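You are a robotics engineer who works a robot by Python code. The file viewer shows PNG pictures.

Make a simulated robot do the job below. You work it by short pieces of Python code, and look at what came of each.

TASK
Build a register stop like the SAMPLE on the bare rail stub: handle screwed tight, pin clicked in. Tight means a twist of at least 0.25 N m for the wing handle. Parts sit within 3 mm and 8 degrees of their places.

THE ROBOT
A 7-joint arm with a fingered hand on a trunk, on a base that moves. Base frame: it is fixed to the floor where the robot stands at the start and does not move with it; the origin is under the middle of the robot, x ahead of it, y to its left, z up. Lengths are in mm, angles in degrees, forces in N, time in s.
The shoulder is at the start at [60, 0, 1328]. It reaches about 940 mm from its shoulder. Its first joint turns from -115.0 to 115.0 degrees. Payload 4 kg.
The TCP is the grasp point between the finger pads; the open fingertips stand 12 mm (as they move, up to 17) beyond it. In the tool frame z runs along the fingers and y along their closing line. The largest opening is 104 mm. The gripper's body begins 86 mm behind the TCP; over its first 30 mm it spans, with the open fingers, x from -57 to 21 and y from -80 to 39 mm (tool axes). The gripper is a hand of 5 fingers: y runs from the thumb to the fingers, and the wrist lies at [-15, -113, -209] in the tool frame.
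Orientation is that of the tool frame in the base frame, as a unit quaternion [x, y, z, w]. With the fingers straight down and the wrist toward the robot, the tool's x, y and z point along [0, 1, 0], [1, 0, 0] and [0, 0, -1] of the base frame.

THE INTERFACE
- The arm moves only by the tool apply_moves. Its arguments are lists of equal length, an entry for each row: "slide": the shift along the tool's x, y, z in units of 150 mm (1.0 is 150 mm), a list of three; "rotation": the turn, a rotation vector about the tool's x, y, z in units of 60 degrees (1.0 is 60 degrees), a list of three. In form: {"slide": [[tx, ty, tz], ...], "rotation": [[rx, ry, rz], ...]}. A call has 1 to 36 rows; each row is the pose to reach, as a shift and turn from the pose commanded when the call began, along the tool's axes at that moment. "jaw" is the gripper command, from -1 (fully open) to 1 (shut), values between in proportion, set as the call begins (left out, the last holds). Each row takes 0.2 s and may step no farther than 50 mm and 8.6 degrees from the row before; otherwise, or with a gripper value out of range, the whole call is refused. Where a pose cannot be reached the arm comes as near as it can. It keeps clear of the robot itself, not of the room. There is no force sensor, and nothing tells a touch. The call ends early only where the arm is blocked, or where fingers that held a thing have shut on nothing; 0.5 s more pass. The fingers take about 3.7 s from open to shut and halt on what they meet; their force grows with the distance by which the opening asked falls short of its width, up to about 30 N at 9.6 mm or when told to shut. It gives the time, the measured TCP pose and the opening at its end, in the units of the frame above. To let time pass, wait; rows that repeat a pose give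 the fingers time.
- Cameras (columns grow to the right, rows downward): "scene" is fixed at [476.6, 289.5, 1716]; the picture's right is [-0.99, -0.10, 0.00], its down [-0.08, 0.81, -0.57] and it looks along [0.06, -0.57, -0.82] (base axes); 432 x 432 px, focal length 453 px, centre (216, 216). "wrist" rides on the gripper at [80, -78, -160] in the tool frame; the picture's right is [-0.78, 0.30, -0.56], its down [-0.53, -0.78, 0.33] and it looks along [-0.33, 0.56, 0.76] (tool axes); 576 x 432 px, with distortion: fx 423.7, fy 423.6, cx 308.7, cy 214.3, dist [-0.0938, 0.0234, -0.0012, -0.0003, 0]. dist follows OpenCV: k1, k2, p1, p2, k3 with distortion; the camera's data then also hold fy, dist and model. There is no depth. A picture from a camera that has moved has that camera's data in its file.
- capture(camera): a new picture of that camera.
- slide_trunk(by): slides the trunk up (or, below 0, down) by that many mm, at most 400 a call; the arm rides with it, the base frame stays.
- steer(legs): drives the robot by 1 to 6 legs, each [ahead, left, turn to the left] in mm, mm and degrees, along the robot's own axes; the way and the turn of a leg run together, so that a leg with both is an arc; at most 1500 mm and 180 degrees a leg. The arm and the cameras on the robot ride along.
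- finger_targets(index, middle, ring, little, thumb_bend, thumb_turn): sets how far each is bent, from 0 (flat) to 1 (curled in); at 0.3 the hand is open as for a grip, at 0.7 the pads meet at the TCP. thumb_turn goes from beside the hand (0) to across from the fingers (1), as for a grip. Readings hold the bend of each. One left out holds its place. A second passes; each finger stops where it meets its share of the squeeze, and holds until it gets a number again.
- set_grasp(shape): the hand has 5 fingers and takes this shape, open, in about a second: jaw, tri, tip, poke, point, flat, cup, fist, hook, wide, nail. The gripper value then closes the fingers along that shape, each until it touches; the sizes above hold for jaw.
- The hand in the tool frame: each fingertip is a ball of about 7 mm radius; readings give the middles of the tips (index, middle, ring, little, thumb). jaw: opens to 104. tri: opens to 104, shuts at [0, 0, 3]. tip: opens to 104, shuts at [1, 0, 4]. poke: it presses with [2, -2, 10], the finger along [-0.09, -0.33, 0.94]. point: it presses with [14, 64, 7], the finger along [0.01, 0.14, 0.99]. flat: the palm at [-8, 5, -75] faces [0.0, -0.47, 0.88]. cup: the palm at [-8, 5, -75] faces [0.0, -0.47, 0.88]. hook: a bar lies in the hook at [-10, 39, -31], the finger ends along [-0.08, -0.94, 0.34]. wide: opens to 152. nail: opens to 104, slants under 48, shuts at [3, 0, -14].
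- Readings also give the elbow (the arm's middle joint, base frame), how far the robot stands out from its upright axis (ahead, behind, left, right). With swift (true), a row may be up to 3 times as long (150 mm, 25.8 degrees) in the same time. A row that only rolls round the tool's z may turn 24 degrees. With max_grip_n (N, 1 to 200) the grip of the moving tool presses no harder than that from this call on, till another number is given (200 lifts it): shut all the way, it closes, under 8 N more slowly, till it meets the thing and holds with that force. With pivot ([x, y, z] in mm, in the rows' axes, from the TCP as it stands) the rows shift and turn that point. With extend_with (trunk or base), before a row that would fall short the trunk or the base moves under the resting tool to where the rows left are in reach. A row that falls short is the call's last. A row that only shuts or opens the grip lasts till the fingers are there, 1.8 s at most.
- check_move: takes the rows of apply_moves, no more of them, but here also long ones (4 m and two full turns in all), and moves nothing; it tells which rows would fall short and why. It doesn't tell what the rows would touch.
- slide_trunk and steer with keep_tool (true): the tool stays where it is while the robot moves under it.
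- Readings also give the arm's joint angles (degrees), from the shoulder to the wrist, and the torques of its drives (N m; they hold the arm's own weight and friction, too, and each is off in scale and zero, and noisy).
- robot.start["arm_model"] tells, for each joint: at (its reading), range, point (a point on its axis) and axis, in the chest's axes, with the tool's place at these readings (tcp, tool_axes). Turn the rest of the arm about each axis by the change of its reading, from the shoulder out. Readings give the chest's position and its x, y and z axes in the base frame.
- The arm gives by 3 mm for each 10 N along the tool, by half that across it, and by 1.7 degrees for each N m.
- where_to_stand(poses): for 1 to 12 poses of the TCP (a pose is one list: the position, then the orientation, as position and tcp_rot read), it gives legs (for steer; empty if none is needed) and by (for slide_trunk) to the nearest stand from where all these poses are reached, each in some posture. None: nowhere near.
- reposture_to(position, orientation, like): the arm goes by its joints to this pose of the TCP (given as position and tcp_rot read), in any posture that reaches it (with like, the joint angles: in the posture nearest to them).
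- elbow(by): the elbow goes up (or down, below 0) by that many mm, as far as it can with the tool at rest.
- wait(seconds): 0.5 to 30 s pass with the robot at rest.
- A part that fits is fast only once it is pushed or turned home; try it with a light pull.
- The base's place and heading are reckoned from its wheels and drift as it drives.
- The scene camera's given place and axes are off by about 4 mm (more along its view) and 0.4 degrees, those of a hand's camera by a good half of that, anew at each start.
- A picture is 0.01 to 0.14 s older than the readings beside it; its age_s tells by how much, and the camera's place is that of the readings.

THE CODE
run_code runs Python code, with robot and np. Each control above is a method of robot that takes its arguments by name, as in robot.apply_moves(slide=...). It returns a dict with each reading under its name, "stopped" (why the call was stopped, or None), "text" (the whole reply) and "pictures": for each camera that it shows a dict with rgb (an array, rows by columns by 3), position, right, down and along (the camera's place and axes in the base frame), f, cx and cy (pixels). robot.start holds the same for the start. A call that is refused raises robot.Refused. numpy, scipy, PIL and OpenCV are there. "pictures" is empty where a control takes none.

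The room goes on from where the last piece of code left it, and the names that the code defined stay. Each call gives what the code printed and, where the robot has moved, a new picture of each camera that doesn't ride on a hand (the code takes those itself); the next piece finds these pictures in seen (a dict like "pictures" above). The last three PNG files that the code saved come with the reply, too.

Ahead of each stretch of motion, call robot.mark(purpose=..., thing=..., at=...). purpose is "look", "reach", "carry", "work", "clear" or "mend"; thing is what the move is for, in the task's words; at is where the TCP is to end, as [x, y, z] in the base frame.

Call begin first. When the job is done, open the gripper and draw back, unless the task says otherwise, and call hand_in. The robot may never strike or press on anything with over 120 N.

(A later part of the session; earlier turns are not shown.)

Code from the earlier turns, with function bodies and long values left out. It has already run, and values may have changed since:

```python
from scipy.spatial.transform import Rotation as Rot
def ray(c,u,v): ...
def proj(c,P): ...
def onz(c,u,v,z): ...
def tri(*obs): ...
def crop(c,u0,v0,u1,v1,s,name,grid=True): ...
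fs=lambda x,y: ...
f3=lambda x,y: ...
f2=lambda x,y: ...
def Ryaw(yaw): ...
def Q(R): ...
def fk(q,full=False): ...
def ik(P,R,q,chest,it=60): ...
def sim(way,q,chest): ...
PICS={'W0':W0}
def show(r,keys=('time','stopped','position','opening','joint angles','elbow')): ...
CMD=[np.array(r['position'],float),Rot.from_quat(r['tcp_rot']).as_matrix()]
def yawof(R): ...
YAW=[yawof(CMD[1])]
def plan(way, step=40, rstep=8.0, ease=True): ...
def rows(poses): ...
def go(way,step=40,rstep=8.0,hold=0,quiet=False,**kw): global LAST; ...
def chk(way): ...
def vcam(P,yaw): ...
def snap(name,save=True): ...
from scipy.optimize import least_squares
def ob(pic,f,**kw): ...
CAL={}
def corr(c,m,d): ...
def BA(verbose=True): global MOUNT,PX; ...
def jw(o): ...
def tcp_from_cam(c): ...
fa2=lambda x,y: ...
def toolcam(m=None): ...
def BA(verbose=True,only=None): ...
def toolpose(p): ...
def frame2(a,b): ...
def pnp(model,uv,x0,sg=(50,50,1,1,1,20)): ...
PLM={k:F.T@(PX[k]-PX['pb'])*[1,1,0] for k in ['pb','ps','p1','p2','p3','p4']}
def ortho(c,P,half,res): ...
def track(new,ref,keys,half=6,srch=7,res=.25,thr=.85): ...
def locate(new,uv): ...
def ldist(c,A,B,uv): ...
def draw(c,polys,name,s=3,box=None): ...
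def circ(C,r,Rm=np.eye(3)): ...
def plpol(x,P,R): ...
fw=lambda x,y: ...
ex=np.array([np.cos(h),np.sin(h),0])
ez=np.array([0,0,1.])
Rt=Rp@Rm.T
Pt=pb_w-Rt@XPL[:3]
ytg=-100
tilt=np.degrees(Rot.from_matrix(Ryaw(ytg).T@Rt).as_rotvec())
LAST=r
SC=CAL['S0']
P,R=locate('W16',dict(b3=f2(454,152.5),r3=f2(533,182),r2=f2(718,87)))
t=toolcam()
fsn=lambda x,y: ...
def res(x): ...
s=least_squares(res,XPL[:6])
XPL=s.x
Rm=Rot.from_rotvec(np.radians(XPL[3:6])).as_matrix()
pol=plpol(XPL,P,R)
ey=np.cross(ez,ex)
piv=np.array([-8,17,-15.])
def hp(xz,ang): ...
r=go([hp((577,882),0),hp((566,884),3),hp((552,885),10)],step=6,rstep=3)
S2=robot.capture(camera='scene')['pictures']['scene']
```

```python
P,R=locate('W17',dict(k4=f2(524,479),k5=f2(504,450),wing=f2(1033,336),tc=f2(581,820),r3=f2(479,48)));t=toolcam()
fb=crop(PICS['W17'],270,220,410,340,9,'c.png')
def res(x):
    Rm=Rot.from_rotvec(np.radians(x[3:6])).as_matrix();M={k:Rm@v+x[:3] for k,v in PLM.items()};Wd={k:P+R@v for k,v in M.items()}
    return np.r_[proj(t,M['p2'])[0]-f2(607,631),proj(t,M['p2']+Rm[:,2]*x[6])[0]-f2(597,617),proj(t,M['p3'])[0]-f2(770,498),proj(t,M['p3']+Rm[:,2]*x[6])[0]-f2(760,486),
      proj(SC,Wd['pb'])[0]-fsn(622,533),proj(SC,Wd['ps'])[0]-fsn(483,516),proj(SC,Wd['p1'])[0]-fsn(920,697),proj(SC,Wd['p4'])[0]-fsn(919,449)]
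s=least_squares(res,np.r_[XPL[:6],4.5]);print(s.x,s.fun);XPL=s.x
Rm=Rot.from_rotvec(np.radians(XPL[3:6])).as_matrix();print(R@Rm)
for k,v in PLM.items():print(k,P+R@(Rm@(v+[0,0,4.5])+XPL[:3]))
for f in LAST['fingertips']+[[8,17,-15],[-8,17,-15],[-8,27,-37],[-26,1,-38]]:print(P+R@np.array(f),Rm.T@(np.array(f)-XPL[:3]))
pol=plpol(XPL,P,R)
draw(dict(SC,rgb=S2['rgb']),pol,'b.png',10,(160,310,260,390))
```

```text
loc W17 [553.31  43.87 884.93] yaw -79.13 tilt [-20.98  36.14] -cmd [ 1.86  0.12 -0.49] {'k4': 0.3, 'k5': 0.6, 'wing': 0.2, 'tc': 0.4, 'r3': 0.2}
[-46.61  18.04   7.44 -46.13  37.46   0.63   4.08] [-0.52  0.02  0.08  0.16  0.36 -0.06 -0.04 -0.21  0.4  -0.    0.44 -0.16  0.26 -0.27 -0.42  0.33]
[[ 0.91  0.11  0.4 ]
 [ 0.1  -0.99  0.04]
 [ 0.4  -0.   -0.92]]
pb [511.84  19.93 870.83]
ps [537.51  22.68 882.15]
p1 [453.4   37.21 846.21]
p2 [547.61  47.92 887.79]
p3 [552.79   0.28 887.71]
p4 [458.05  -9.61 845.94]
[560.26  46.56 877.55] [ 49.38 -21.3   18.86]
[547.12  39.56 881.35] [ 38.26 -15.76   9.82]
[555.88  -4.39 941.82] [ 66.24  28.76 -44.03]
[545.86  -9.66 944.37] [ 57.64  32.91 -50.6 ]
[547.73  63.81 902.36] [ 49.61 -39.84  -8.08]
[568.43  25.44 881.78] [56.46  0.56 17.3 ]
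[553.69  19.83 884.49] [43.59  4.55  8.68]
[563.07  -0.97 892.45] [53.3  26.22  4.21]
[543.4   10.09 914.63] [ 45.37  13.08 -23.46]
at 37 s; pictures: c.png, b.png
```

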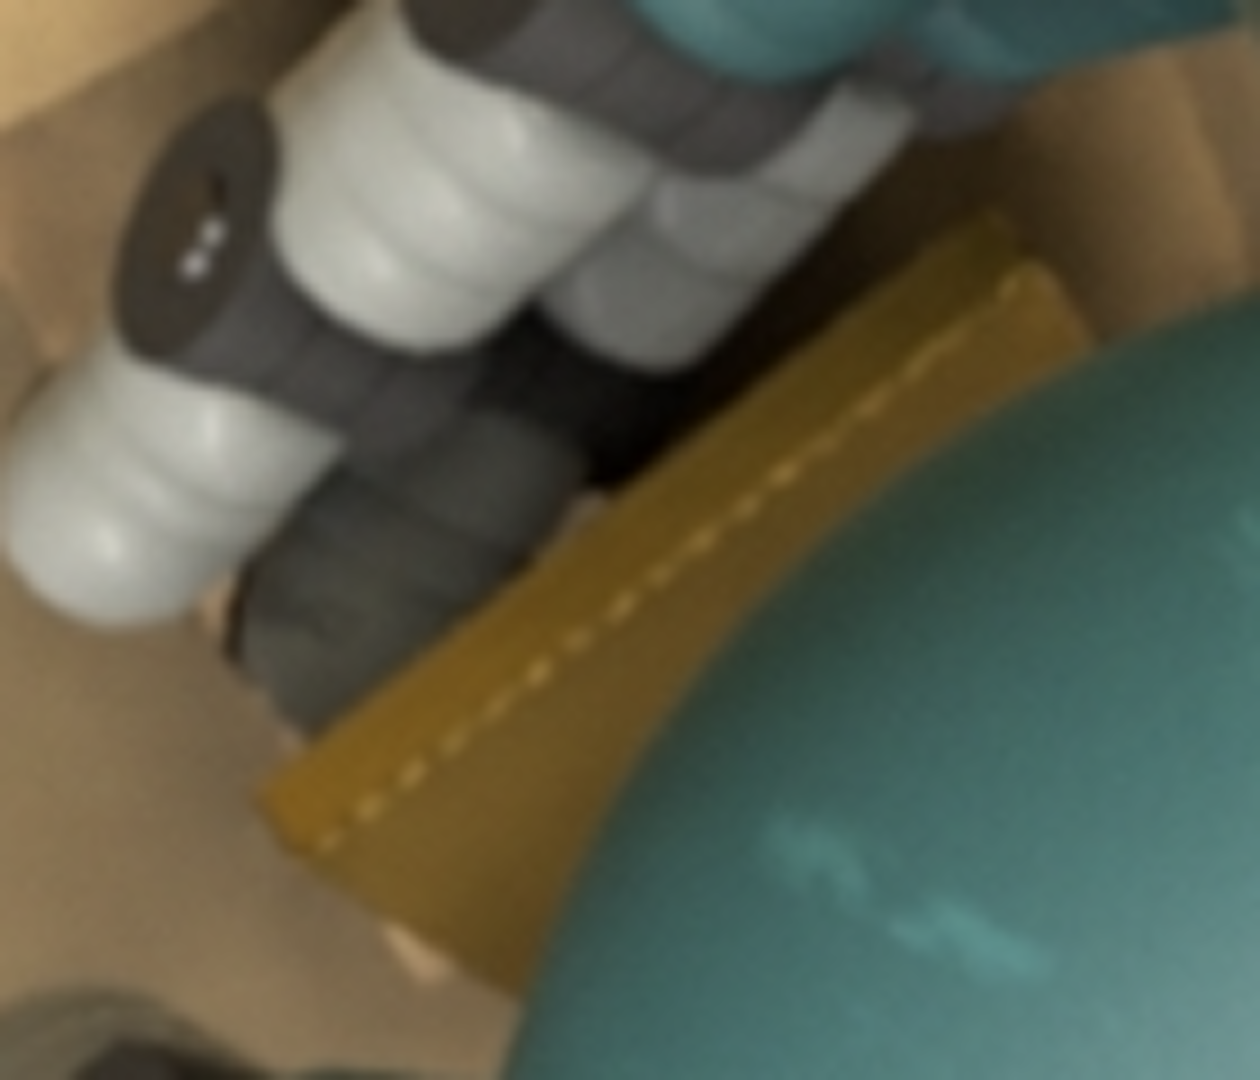

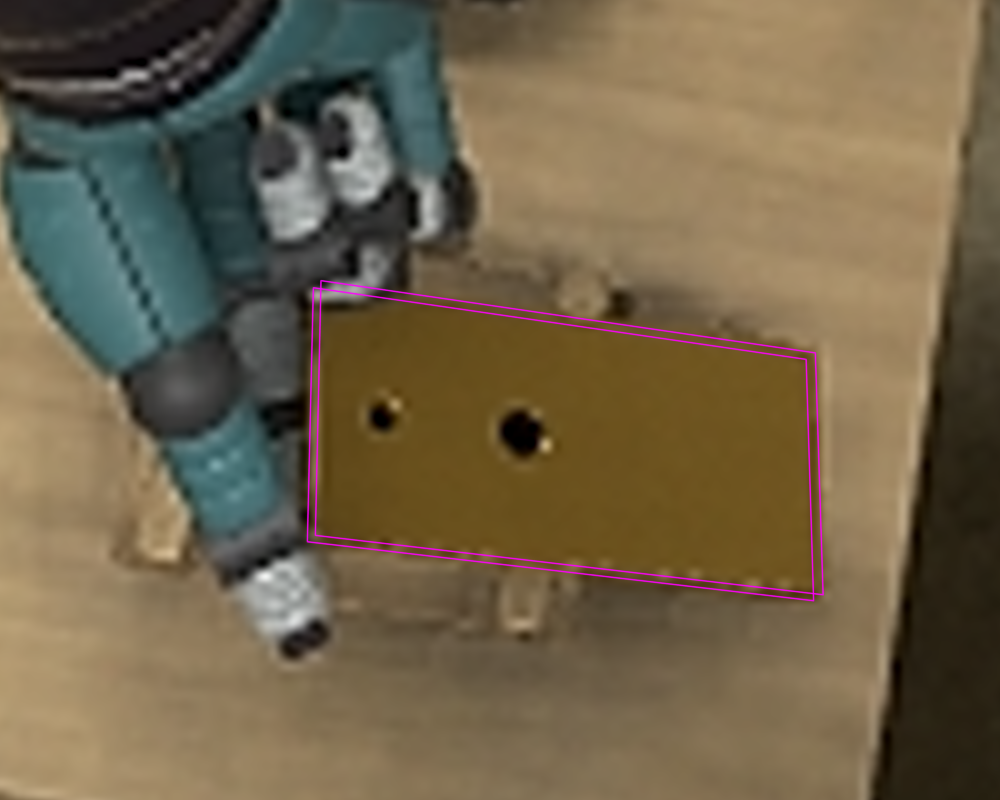

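```python
robot.mark(purpose='mend',thing='yellow plate',at=[535,22,925])
r=go([hp((554,877),10),hp((563,878),9),hp((578,882),8)],step=5,rstep=3)
S2=robot.capture(camera='scene')['pictures']['scene'];crop(S2,160,310,260,390,10,'a.png')
c=snap('W18')
```

```text
{'time': 38.8, 'stopped': None, 'position': [576.8, 38.0, 882.7], 'opening': 22.0, 'joint angles': [45.4, 73.1, 62.7, 99.1, 116.2, -65.7, -70.0], 'elbow': [402.3, -237.5, 1280.1]} yaw -77.1 z-tilt [-19.89  36.  ]
  meas-cmd [-0.64 -3.39  0.37] tq [-0.41, -13.79, 9.69, -2.92, 0.25, 0.03, 0.03]
at 39 s; pictures: scene, a.png, w.png
```

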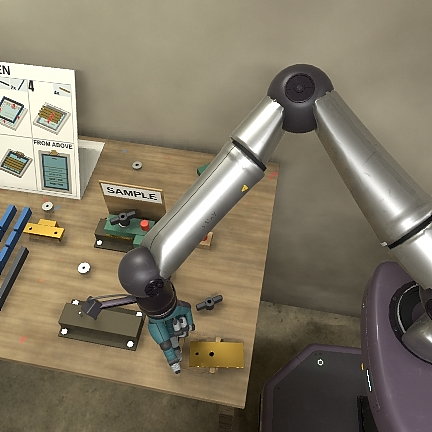

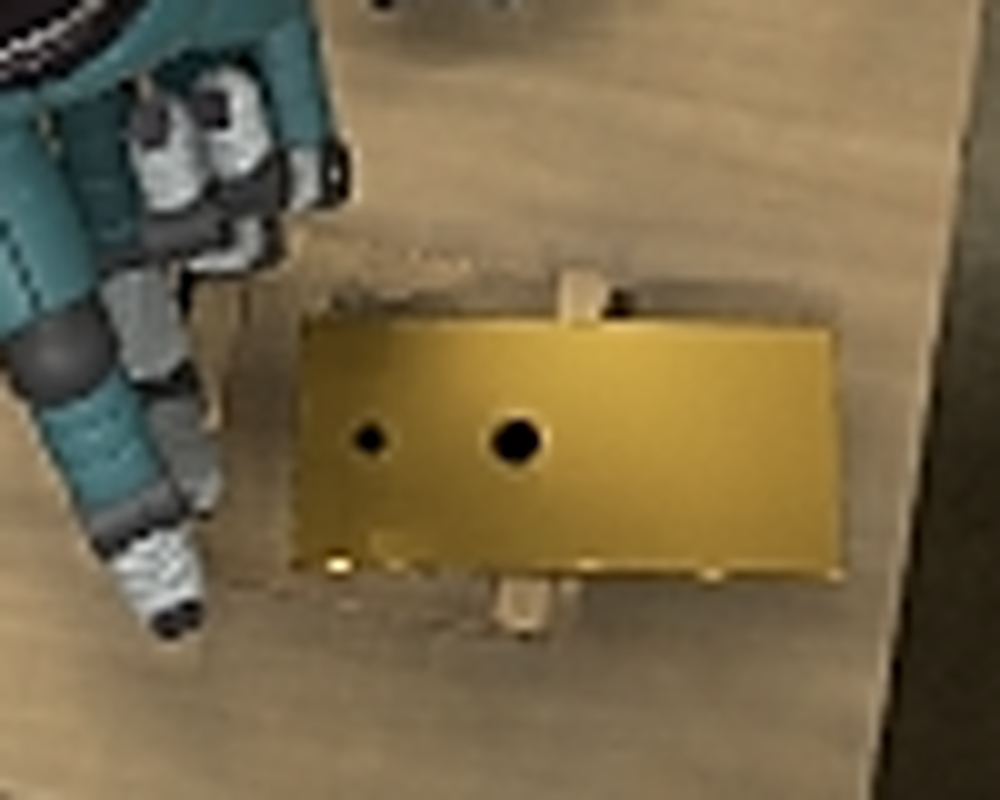

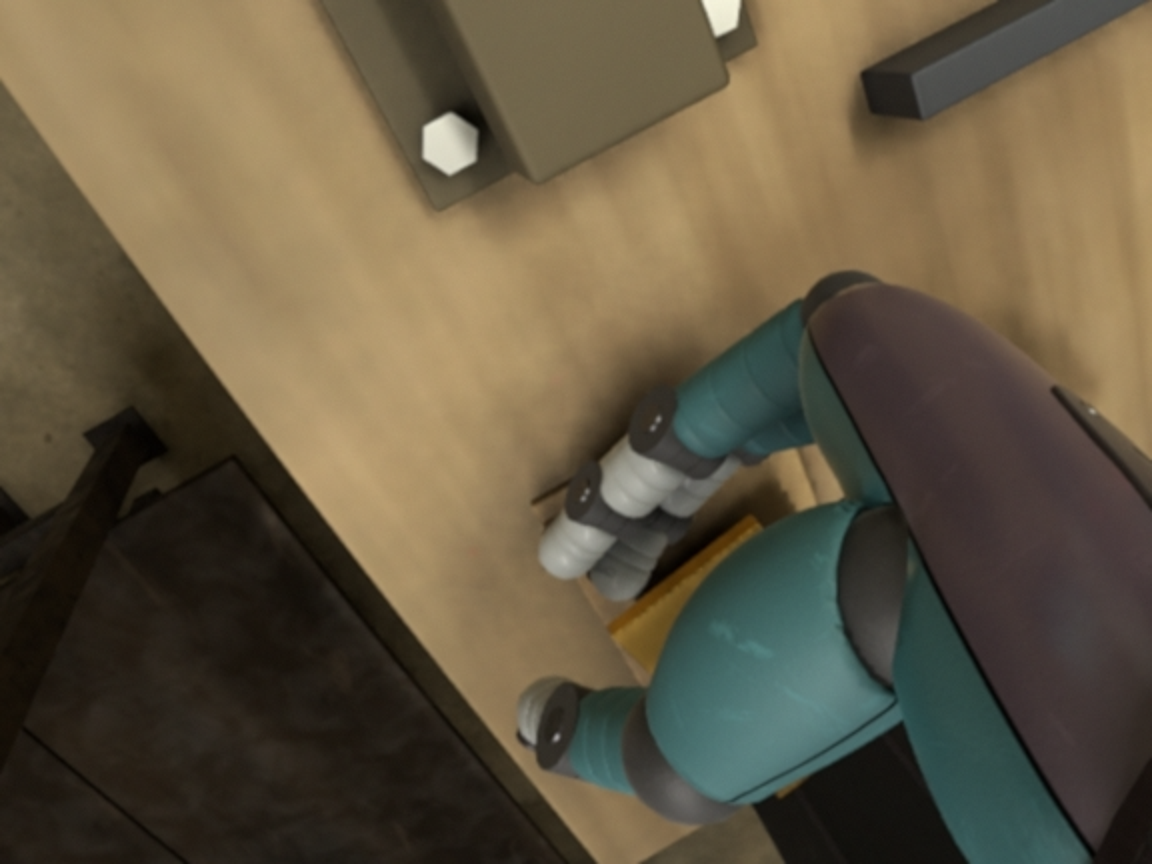

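```python
P,R=locate('W18',dict(b3=f2(450,143),r3=f2(538,184),r2=f2(729,85)))
fsn=lambda x,y:(160+(x+.5)/10-.5,310+(y+.5)/10-.5)
FLIP=np.diag([1.,-1,-1])
def fitw(model,obs,x0,sg=(50,50,50,50,50,50)):
    x0=np.array(x0,float)
    def pose(x): return Rot.from_euler('ZYX',x[3:6],degrees=True).as_matrix()@FLIP
    def res(x):
        Rm=pose(x);return np.r_[np.concatenate([(proj(c,Rm@model[k]+x[:3])[0]-uv)/.35 for c,k,uv in obs]),(x-x0)/np.array(sg)]
    s=least_squares(res,x0);print('fit',s.x,'sd',np.sqrt(np.diag(np.linalg.inv(s.jac.T@s.jac))),'res',(s.fun[:-6]*.35).round(1));return s.x[:3],pose(s.x)
pw,Rw=fitw(PLM,[(CAL['W18'],'p2',f2(612,636)),(CAL['W18'],'p3',f2(757,524)),(SC,'pb',fsn(517,441)),(SC,'ps',fsn(370,438)),(SC,'p1',fsn(847,577)),(SC,'p4',fsn(834,327)),(SC,'p2',fsn(289,566)),(SC,'p3',fsn(303,319))],[512,20,868,5,-10,0])
for k,v in PLM.items():print(k,pw+Rw@(v+[0,0,4.3]))
```

```text
loc W18 [578.56  40.04 885.  ] yaw -77.02 tilt [-19.77  35.92] -cmd [ 1.13 -1.35  2.67] {'b3': 0.7, 'r3': 2.0, 'r2': 0.7}
fit [511.4   18.69 866.69   5.83  -5.92  -1.4 ] sd [0.24 0.37 1.24 0.54 1.51 0.68] res [-0.5  0.2  0.  -0.1  0.3 -0.   0.2 -0.2 -0.4 -0.2  0.3  0.2  0.6 -0.3  0.  -0.9]
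pb [511.85  18.63 862.41]
ps [539.75  21.48 865.32]
p1 [448.75  35.7  855.51]
p2 [551.14  46.79 866.17]
p3 [555.94  -0.88 867.34]
p4 [452.99 -11.15 856.61]
at 39 s; pictures: none, as the robot has not moved
```

```python
robot.mark(purpose='mend',thing='yellow plate',at=[527,20,905])
def rebase(y):
    YAW[0]=y
r=go([(CMD[0]+[0,0,35],ytg,hp((578,882),5)[2]*0.9)],step=25,quiet=True)
r=go([((545,25,925),-86,np.zeros(3)),((527,20,905),-84.2)],jaw=jw(62))
print(r['fingertips'],r['bend'])
c=snap('W19');S2=robot.capture(camera='scene')['pictures']['scene'];crop(S2,160,310,260,390,10,'b.png')
fa=crop(c,155,185,355,405,6,'a.png')
```

```text
{'time': 42.2, 'stopped': None, 'position': [529.6, 18.9, 905.6], 'opening': 61.5, 'joint angles': [19.7, 55.9, 49.2, 117.3, 99.2, -77.9, -14.5], 'elbow': [439.4, -97.2, 1376.3]} yaw -84.27 z-tilt [-0.46 -0.02]
  meas-cmd [ 2.6 -1.1  0.6] tq [-0.38, -11.21, 5.41, -2.69, -0.09, -0.39, 0.05]
[[9.2, 38.5, 3.8], [-7.9, 38.4, 4.5], [-25.5, -7.6, -56.1], [-35.7, -7.8, -62.7], [0.5, -38.6, 1.9]] [0.46, 0.46, 0.95, 0.96, 0.46, 0.99]
at 42 s; pictures: scene, w.png, b.png, a.png
```

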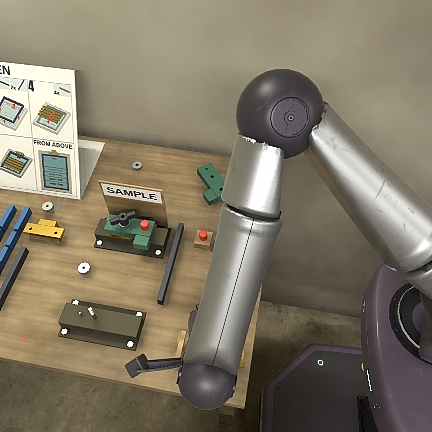

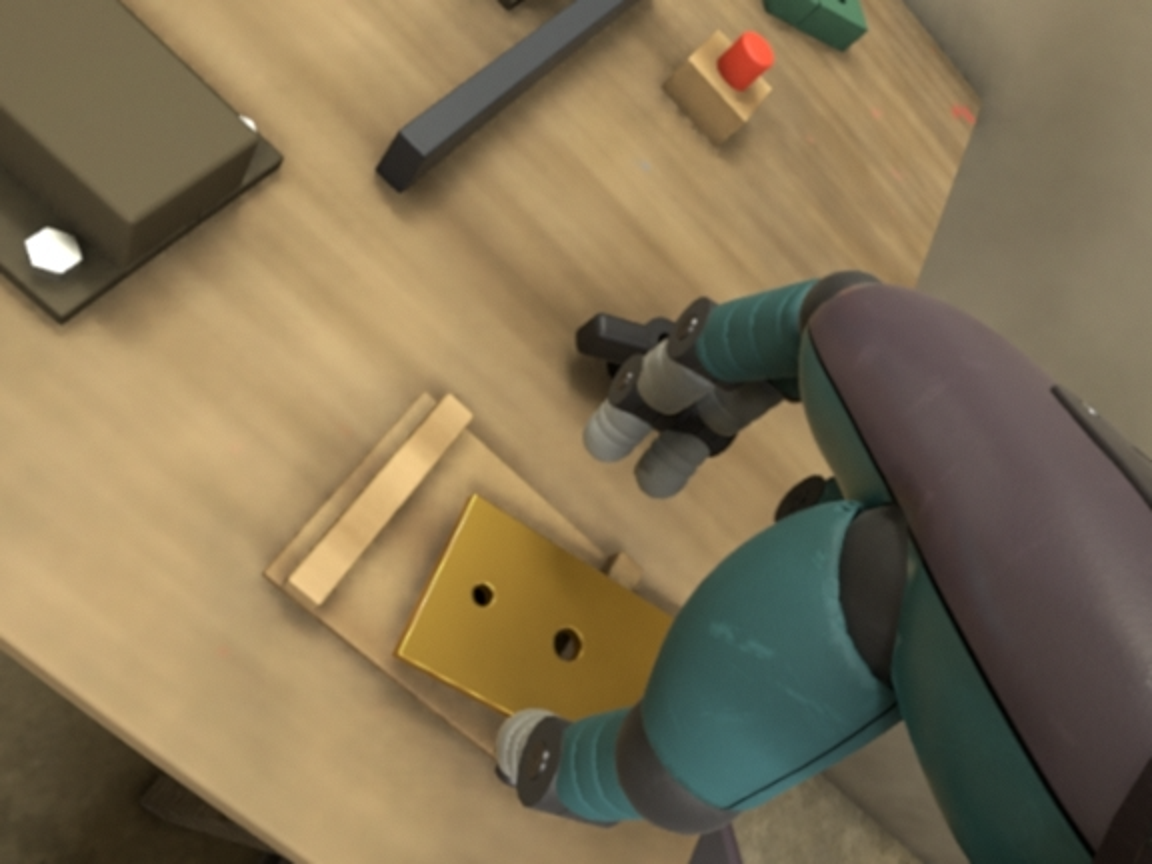

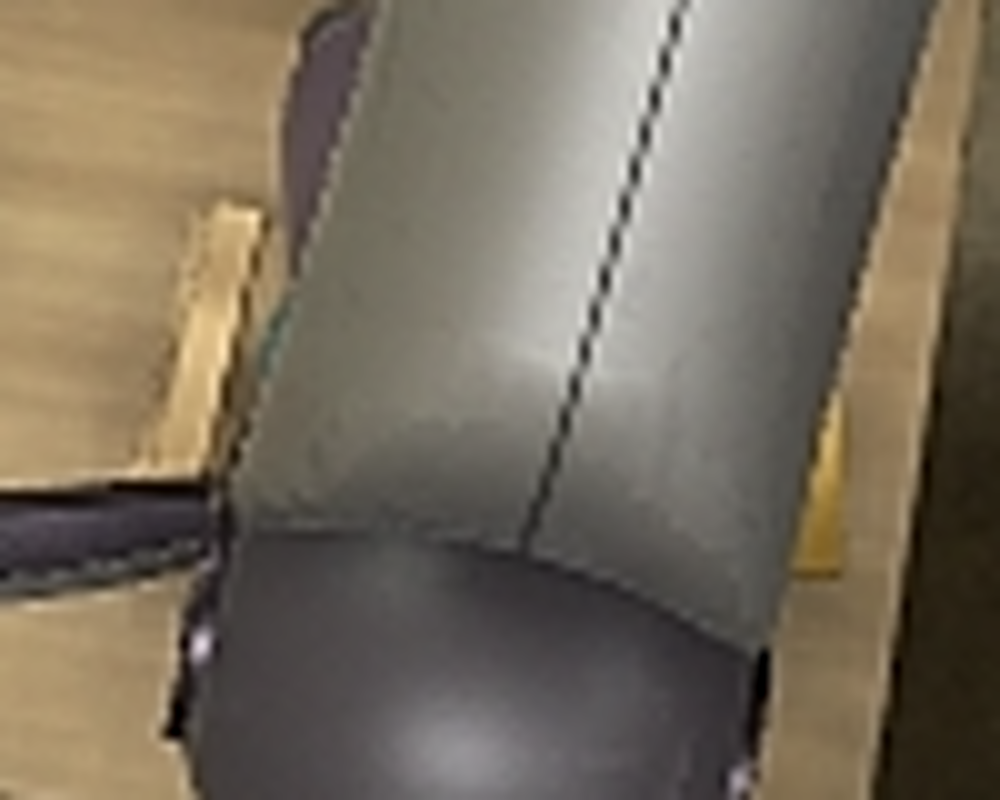

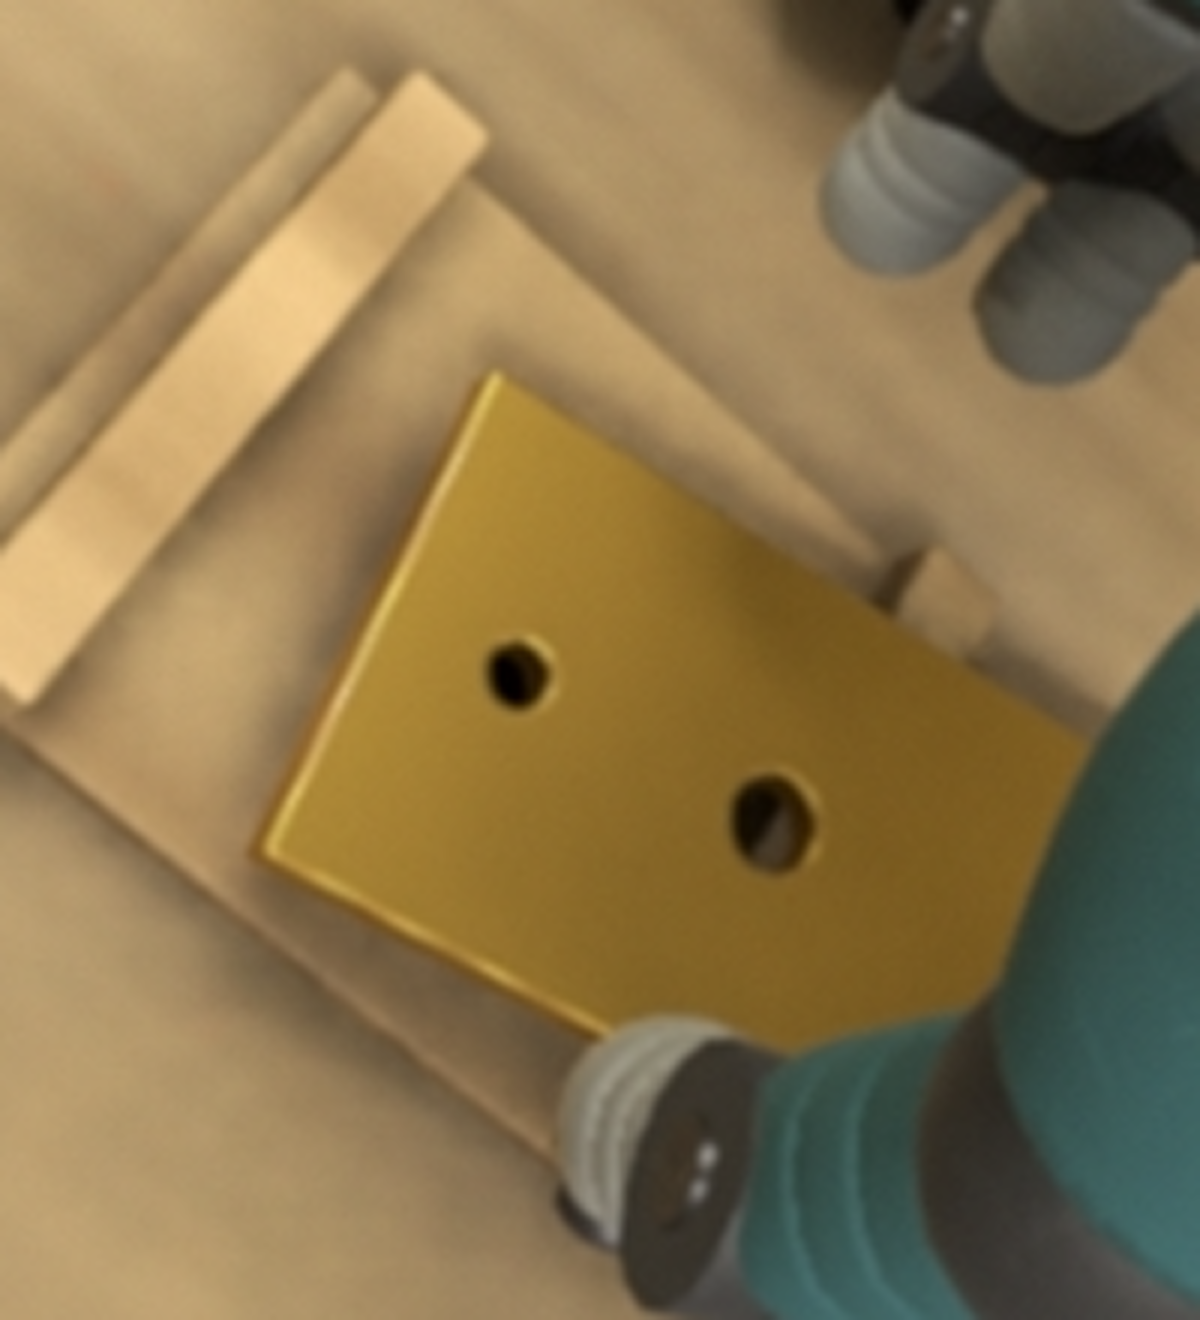

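```python
ob('W19',fa,k6=(418,67),k7=(492,136),k4=(28,709),k2=(935,545),k1=(1003,603))
ob('W19',f2,k5=(287,582),b3=(53.5,250.5),pin=(757,50))
ob('W18',f2,b3=(450,143))
BA(only=['W19','pb','ps','k1','k2','k4','pin','wing','tc','stud','dow','r2'])
SC=CAL['S0'];F=frame2(PX['pb'],PX['ps']);PLM={k:F.T@(PX[k]-PX['pb'])*[1,1,0] for k in ['pb','ps','p1','p2','p3','p4']};print(PLM)
C=CAL['W19'];obs=[(C,'p2',fa(262,855)),(C,'p3',fa(496,369)),(C,'pb',fa(773,824)),(C,'ps',fa(519,676)),(SC,'p1',fsn(845,573))]
pw,Rw=fitw(PLM,obs,[512,20,868,5,0,0])
pw,Rw=fitw(PLM,obs,[512,20,868,5,0,0],sg=(50,50,50,50,.05,.05))
print(toolpose('W19'))
```

```text
mount [ 0.38 -0.07 -1.57 -0.03  0.23 -0.08] sd [0.65 0.57 1.03 0.09 0.1  0.11]
W19 [ 0.67  0.51 -0.45 -0.02 -0.   -0.03]
dow [775.15 -27.67 895.21] [0.79 0.7  1.15]
k1 [497.16 -17.88 861.13] [0.58 0.56 1.14]
k2 [506.99 -18.64 861.07] [0.56 0.55 1.13]
k4 [573.26  45.22 861.27] [0.55 0.6  1.12]
pb [530.04  14.12 866.68] [0.61 0.61 1.2 ]
pin [ 557.86 -239.14  886.01] [0.72 0.79 1.22]
ps [501.99  16.63 866.72] [0.6  0.63 1.2 ]
r2 [655.58 -38.87 879.43] [0.8  0.66 1.19]
stud [747.19 -25.31 924.6 ] [0.74 0.66 1.1 ]
tc [442.61 101.96 848.86] [0.75 0.84 1.17]
wing [527.92 -86.52 871.64] [0.57 0.57 1.13]
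big {}
{'pb': array([0., 0., 0.]), 'ps': array([28.16, -0.  , -0.  ]), 'p1': array([-61.63, -23.3 ,  -0.  ]), 'p2': array([ 42.07, -23.98,   0.  ]), 'p3': array([42.08, 23.84, -0.  ]), 'p4': array([-62.09,  23.71,  -0.  ])}
fit [512.15  18.27 865.76   5.3   -1.04  -0.74] sd [0.33 0.45 0.95 0.26 0.72 0.96] res [ 0.  -0.1  0.1 -0.  -0.1  0.2  0.   0.1 -0.3 -0.6]
fit [512.13  18.37 866.21   5.02  -0.01  -0.  ] sd [0.25 0.33 0.76 0.2  0.05 0.05] res [-0.1 -0.4 -0.1  0.2  0.2  0.3 -0.   0.1 -0.3 -0.6]
(array([530.14,  19.24, 905.26]), array([[ 1.  ,  0.1 , -0.01],
       [ 0.1 , -1.  , -0.  ],
       [-0.01,  0.  , -1.  ]]))
at 42 s; pictures: none, as the robot has not moved
```

```python
CMD[0]=CMD[0]+[1.8,-0.6,0.3]
robot.mark(purpose='mend',thing='yellow plate',at=[551,12,868])
r=go([((526.5,19.7,890),-85),((526.5,19.7,867.8),-85)],step=15)
c=snap('W20');uv=track('W20','W19',['b3','k4','k5','k6','k7','pin'],half=4);P,R=locate('W20',uv)
fa=crop(c,175,165,375,400,6,'a.png')
print(R.T@(pw-P))
```

```text
{'time': 43.4, 'stopped': None, 'position': [523.1, 19.1, 868.3], 'opening': 61.5, 'joint angles': [17.0, 61.3, 45.1, 116.3, 95.2, -76.1, -9.7], 'elbow': [466.0, -89.4, 1347.5]} yaw -84.84 z-tilt [-0.46 -0.02]
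  meas-cmd [-3.4 -0.6  0.5] tq [-0.59, -11.66, 5.29, -2.04, -0.05, -0.4, 0.04]
loc W20 [524.61  19.78 866.28] yaw -84.87 tilt [-0.28  0.  ] -cmd [-1.89  0.08 -1.52] {'b3': 0.5, 'k4': 0.4, 'k5': 0.6, 'k6': 0.7, 'k7': 0.3}
[-12.56   0.28   0.12]
at 43 s; pictures: scene, w.png, a.png
```

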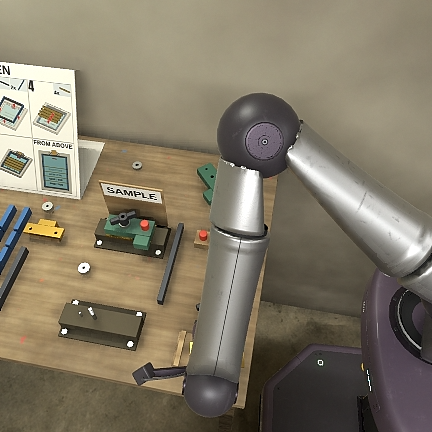

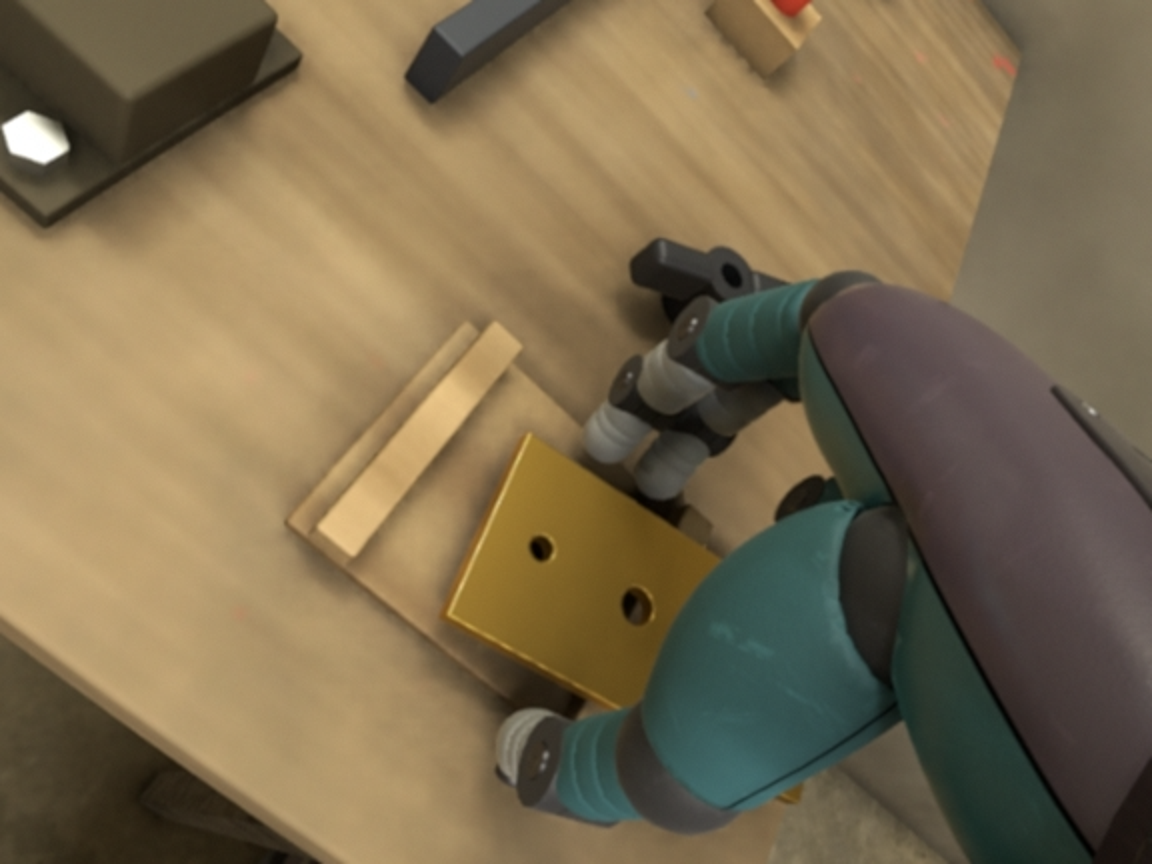

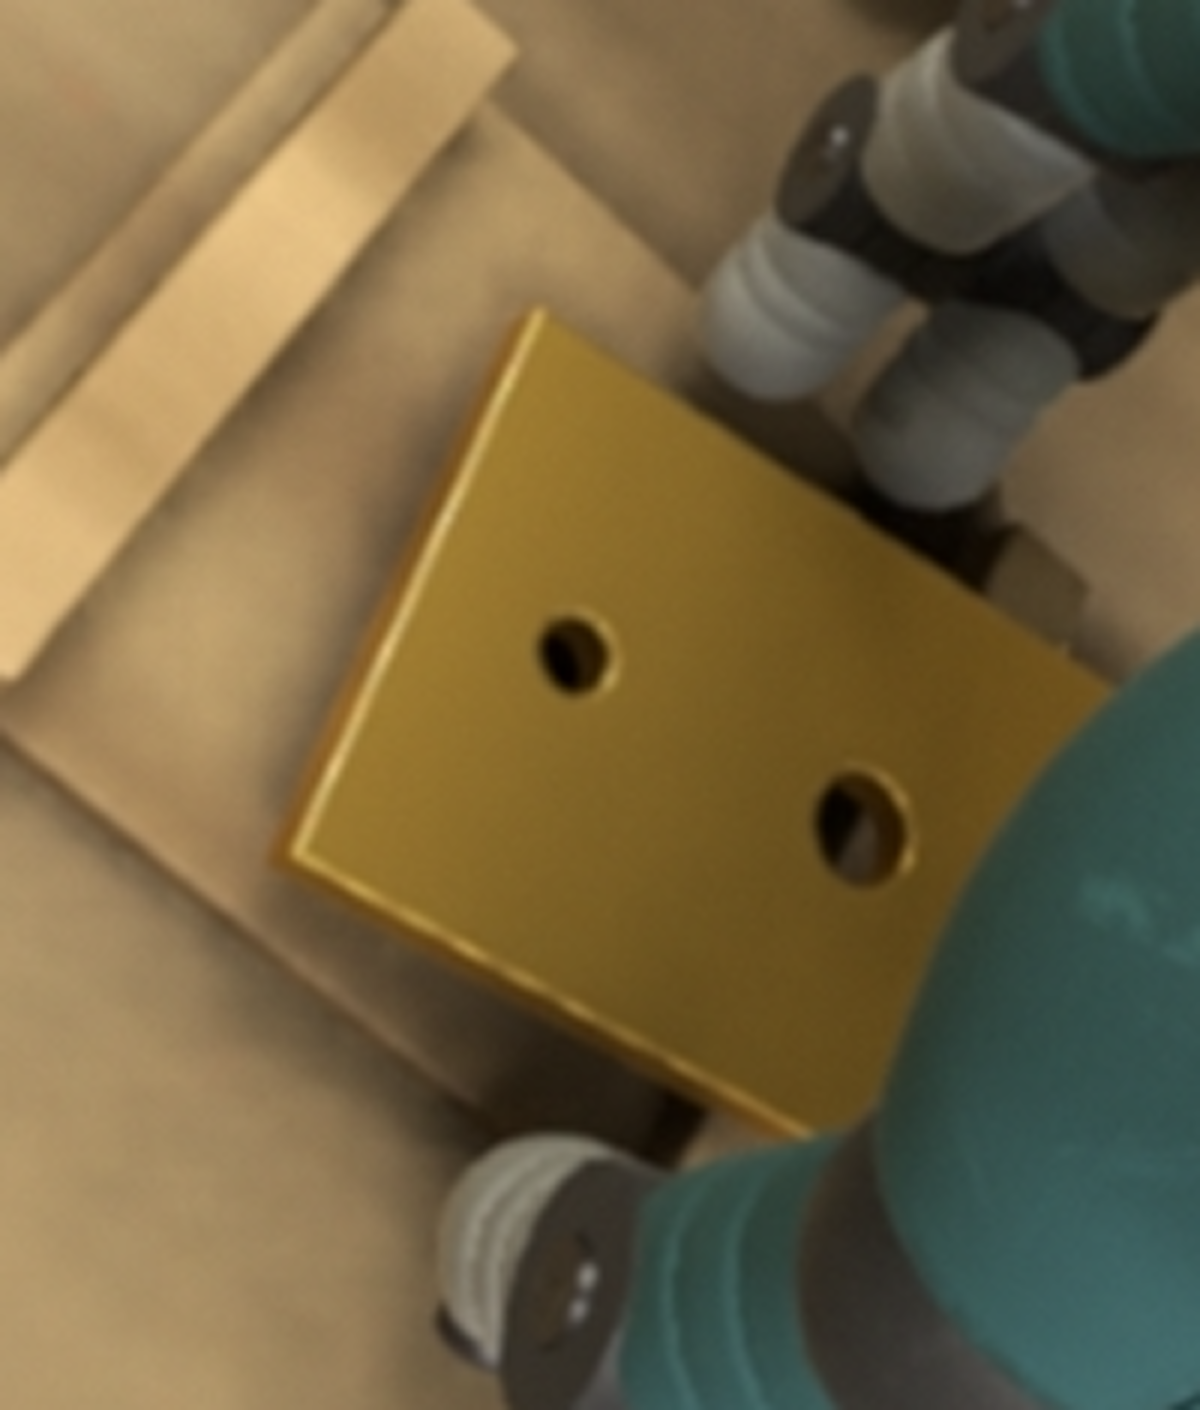

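```python
CMD[0]=CMD[0]+[-1.2,0,-0.8]
r=go([((526.0,19.7,867.8),-85)],jaw=jw(39),hold=2);print(r['fingertips'])
r=go([((532,18,869.5),-87.5),((546,13.5,869.5),-94),((551,12.3,868),-95)],step=9,rstep=4);print(r['fingertips'])
c=snap('W21',False);crop(c,155,165,375,400,5,'b.png')
```

```text
{'time': 44.7, 'stopped': None, 'position': [525.0, 18.3, 868.0], 'opening': 40.9, 'joint angles': [17.2, 61.1, 45.1, 116.3, 95.2, -76.1, -10.0], 'elbow': [462.1, -89.7, 1345.7]} yaw -84.96 z-tilt [-0.22 -0.12]
  meas-cmd [-1.  -1.4  0.2] tq [0.04, -12.44, 6.04, -1.92, 0.02, -0.45, -0.04]
[[9.2, 27.6, 4.6], [-9.1, 28.0, 4.0], [-24.5, -6.3, -60.3], [-36.0, -6.3, -67.0], [0.2, -29.1, 3.4]]
{'time': 46.1, 'stopped': None, 'position': [550.4, 10.6, 869.3], 'opening': 41.9, 'joint angles': [18.3, 63.3, 45.7, 108.4, 100.7, -79.2, -10.3], 'elbow': [463.9, -100.7, 1335.1]} yaw -94.93 z-tilt [-0.24 -0.22]
  meas-cmd [-0.6 -1.7  1.3] tq [0.24, -12.57, 6.29, -3.54, -0.1, -0.4, 0.01]
[[7.9, 28.1, 4.0], [-9.1, 28.0, 4.0], [-24.8, -4.5, -65.7], [-36.7, -5.7, -70.1], [-1.1, -30.0, 2.9]]
at 46 s; pictures: scene, b.png
```

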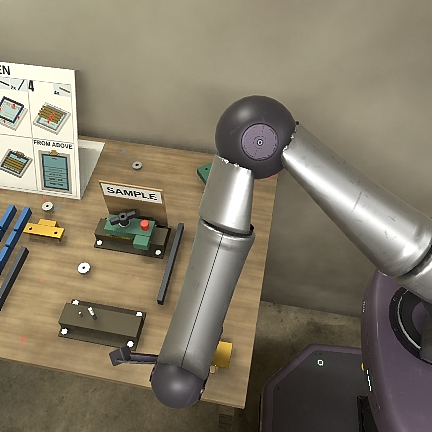

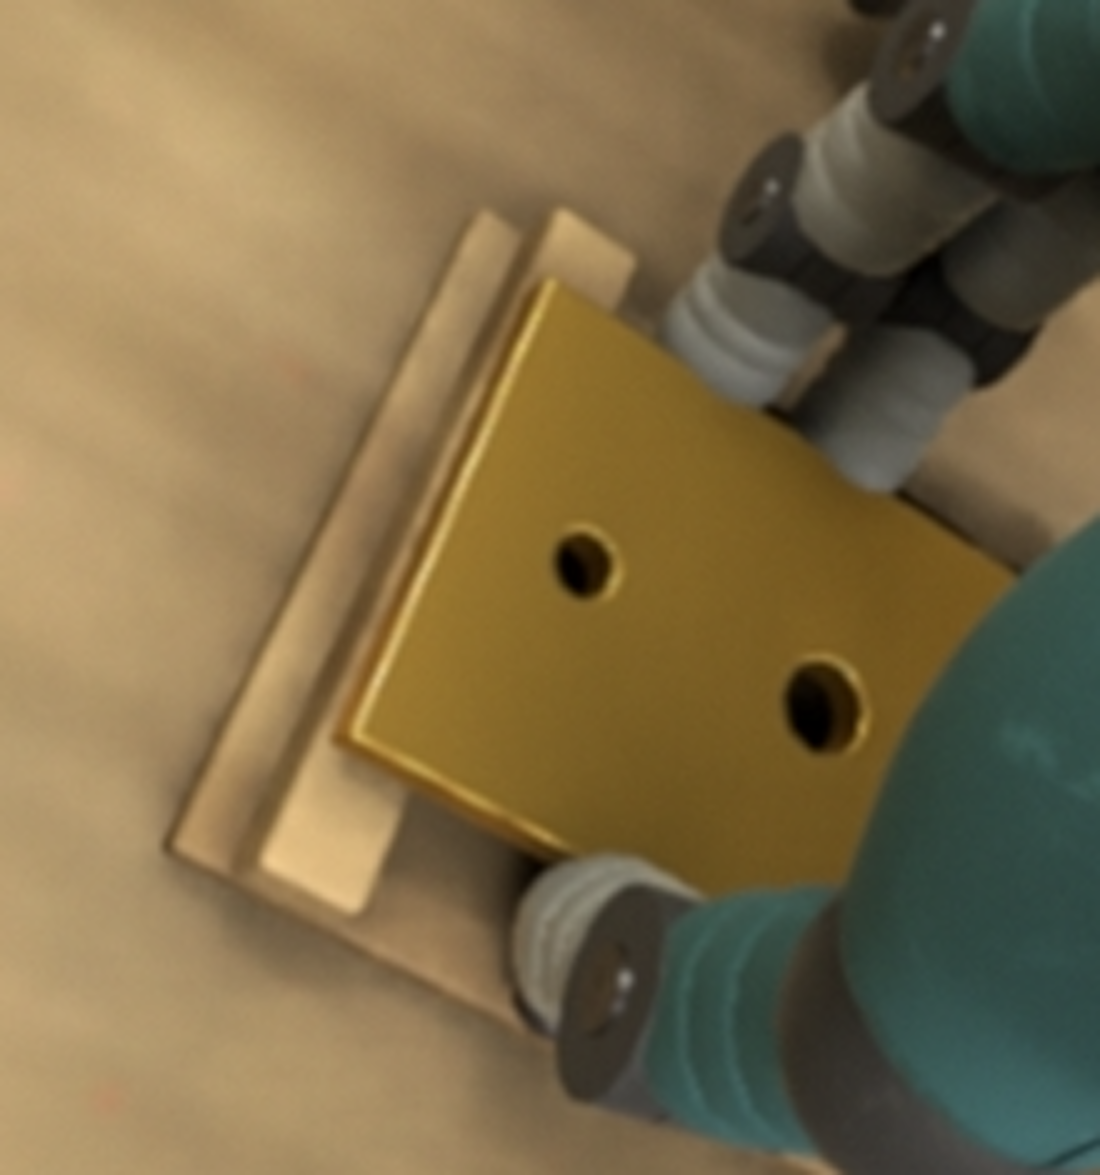

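```python
r=go([(CMD[0],-95)],jaw=jw(56),quiet=True)
r=go([((529.5,13.8,867.6),-95)],step=15)
c=snap('W22');uv=track('W22','W19',['b3','k4','k5','k6','k7','pin'],half=4);P,R=locate('W22',uv)
fa=crop(c,155,165,375,400,5,'a.png');print(r['fingertips'])
```

```text
{'time': 48.5, 'stopped': None, 'position': [529.6, 13.8, 869.2], 'opening': 56.4, 'joint angles': [18.1, 62.6, 45.9, 112.0, 100.8, -78.6, -7.1], 'elbow': [461.9, -96.6, 1341.0]} yaw -94.93 z-tilt [-0.24 -0.22]
  meas-cmd [0.1 0.  1.6] tq [-0.22, -12.89, 6.24, -1.79, 0.08, -0.5, 0.08]
loc W22 [531.35  13.93 866.96] yaw -95.02 tilt [-0.2  -0.11] -cmd [ 1.85  0.13 -0.64] {'k4': 0.2, 'k5': 0.2, 'k6': 0.7, 'k7': 0.2}
[[8.6, 34.7, 4.3], [-9.1, 35.2, 3.8], [-25.0, -7.2, -56.2], [-38.1, -7.9, -61.3], [0.0, -35.9, 3.1]]
at 49 s; pictures: scene, w.png, a.png
```

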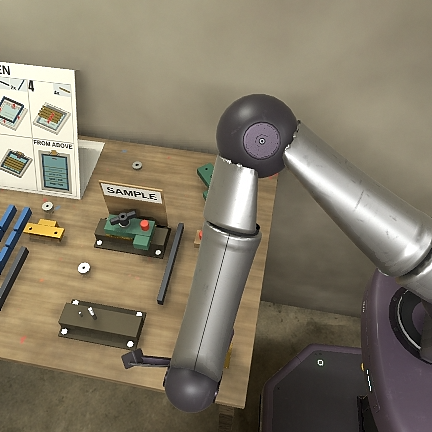

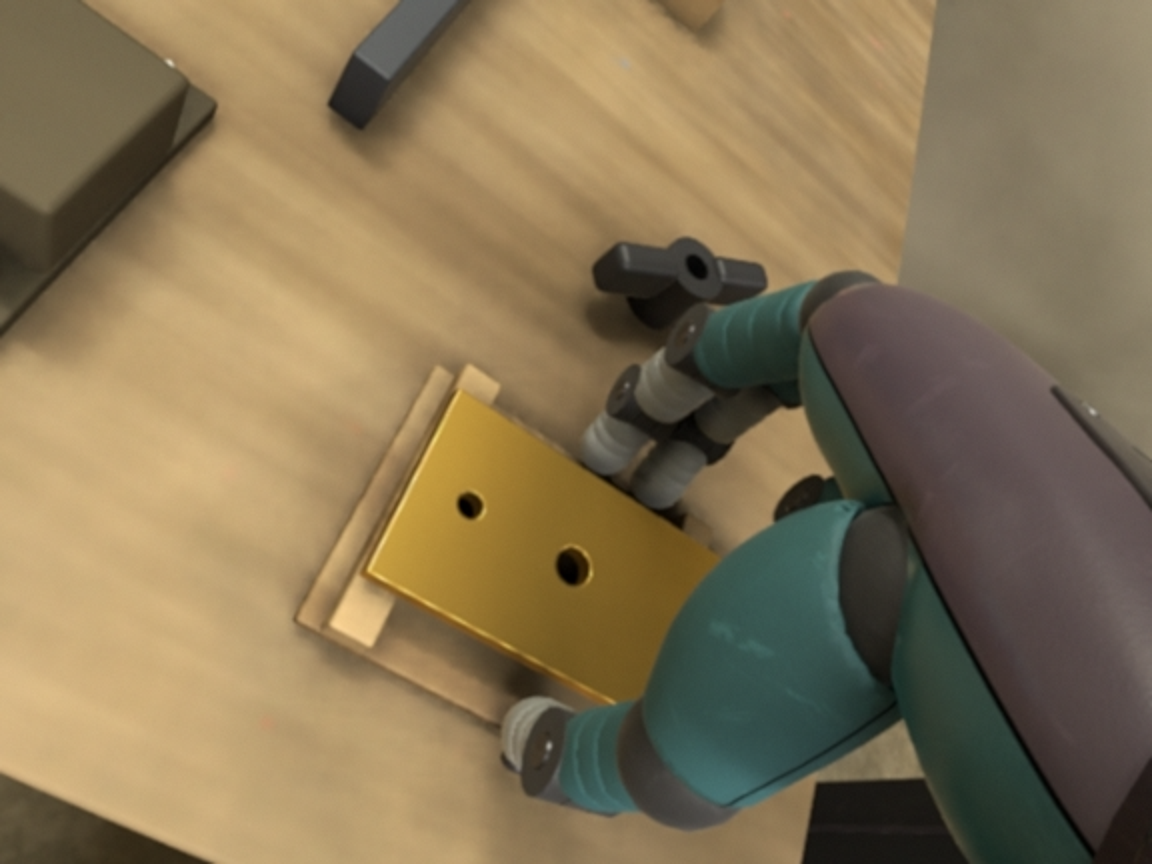

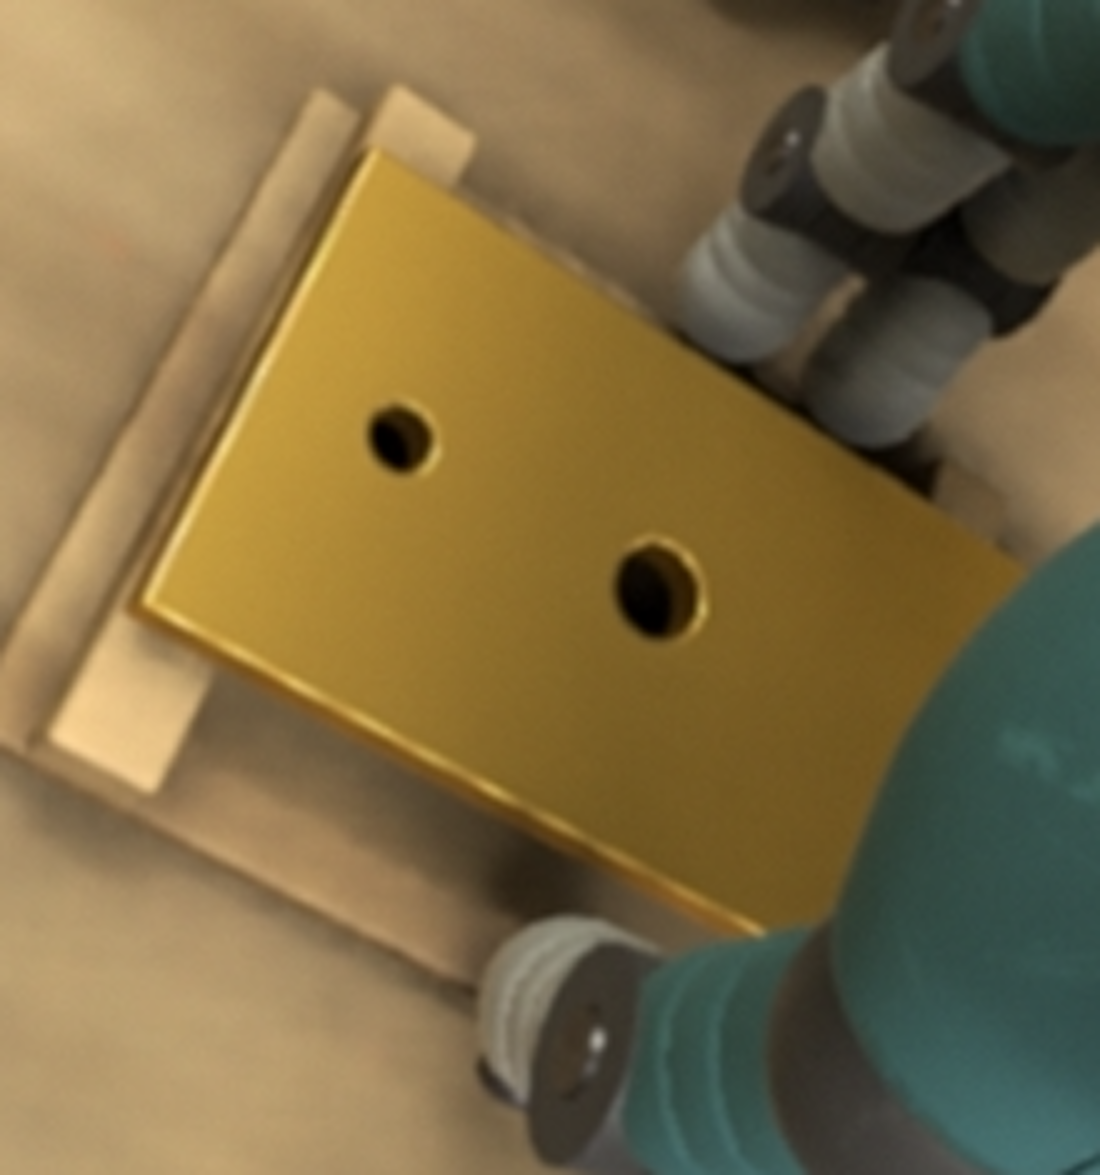

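```python
print(pnp(PLM,dict(pb=fa(660,591),ps=fa(401,437),p3=fa(374,146),p2=fa(141,605)),[8,0,1,0,0,0],sg=(50,50,3,.3,.3,20)))
r=go([((529.0,13.5,868.6),-95)],jaw=jw(38),hold=2);print(r['fingertips'])
c=snap('W23',False);crop(c,165,175,365,375,5,'b.png')
robot.mark(purpose='carry',thing='yellow plate',at=[741,-24.5,934])
r=go([((530,13.5,890),-95),((600,0,935),-95),((715,-21,943),-95),((741,-24.5,935),-95)],step=30)
print(r['fingertips'])
c=snap('W24')
KEYS=['b4','nut1','sb4','spin','gb','gm','b3']
P,R=locate('W24',track('W24','W9',KEYS))
fa=crop(c,165,175,365,375,7,'a.png')
```

```text
(array([ 6.09,  1.57,  1.32, -0.06, -0.07, -0.85]), array([-0. ,  0. ,  0.2,  0.4, -0.2, -0.2,  0.1, -0.2]))
{'time': 49.8, 'stopped': None, 'position': [529.6, 11.1, 869.0], 'opening': 41.1, 'joint angles': [18.2, 62.5, 45.9, 112.2, 100.9, -78.6, -7.0], 'elbow': [463.1, -96.8, 1339.3]} yaw -94.93 z-tilt [-0.24 -0.22]
  meas-cmd [ 0.6 -2.4  0.4] tq [-0.15, -12.79, 6.18, -2.48, 0.03, -0.5, 0.03]
[[9.2, 29.4, 3.3], [-9.6, 28.4, 3.5], [-25.0, -6.7, -59.4], [-35.3, -7.3, -65.3], [-0.1, -28.7, 3.1]]
{'time': 52.3, 'stopped': None, 'position': [739.0, -25.8, 935.9], 'opening': 41.0, 'joint angles': [15.6, 67.3, 46.2, 70.6, 103.3, -87.7, -42.6], 'elbow': [476.1, -85.3, 1316.3]} yaw -94.93 z-tilt [-0.11  0.  ]
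  meas-cmd [-2.  -1.3  0.9] tq [-0.26, -16.77, 6.14, -7.35, -0.49, -0.34, 0.08]
[[9.2, 29.4, 3.3], [-9.6, 28.4, 3.5], [-25.2, -4.7, -65.1], [-37.3, -6.0, -71.3], [-0.1, -29.8, 3.1]]
loc W24 [738.84 -24.77 936.03] yaw -95.01 tilt [-0.16 -0.07] -cmd [-2.16 -0.27  1.03] {'b4': 0.2, 'nut1': 0.1, 'sb4': 0.0, 'spin': 0.1, 'gb': 0.0, 'gm': 0.1, 'b3': 0.1}
at 52 s; pictures: scene, b.png, w.png, a.png
```

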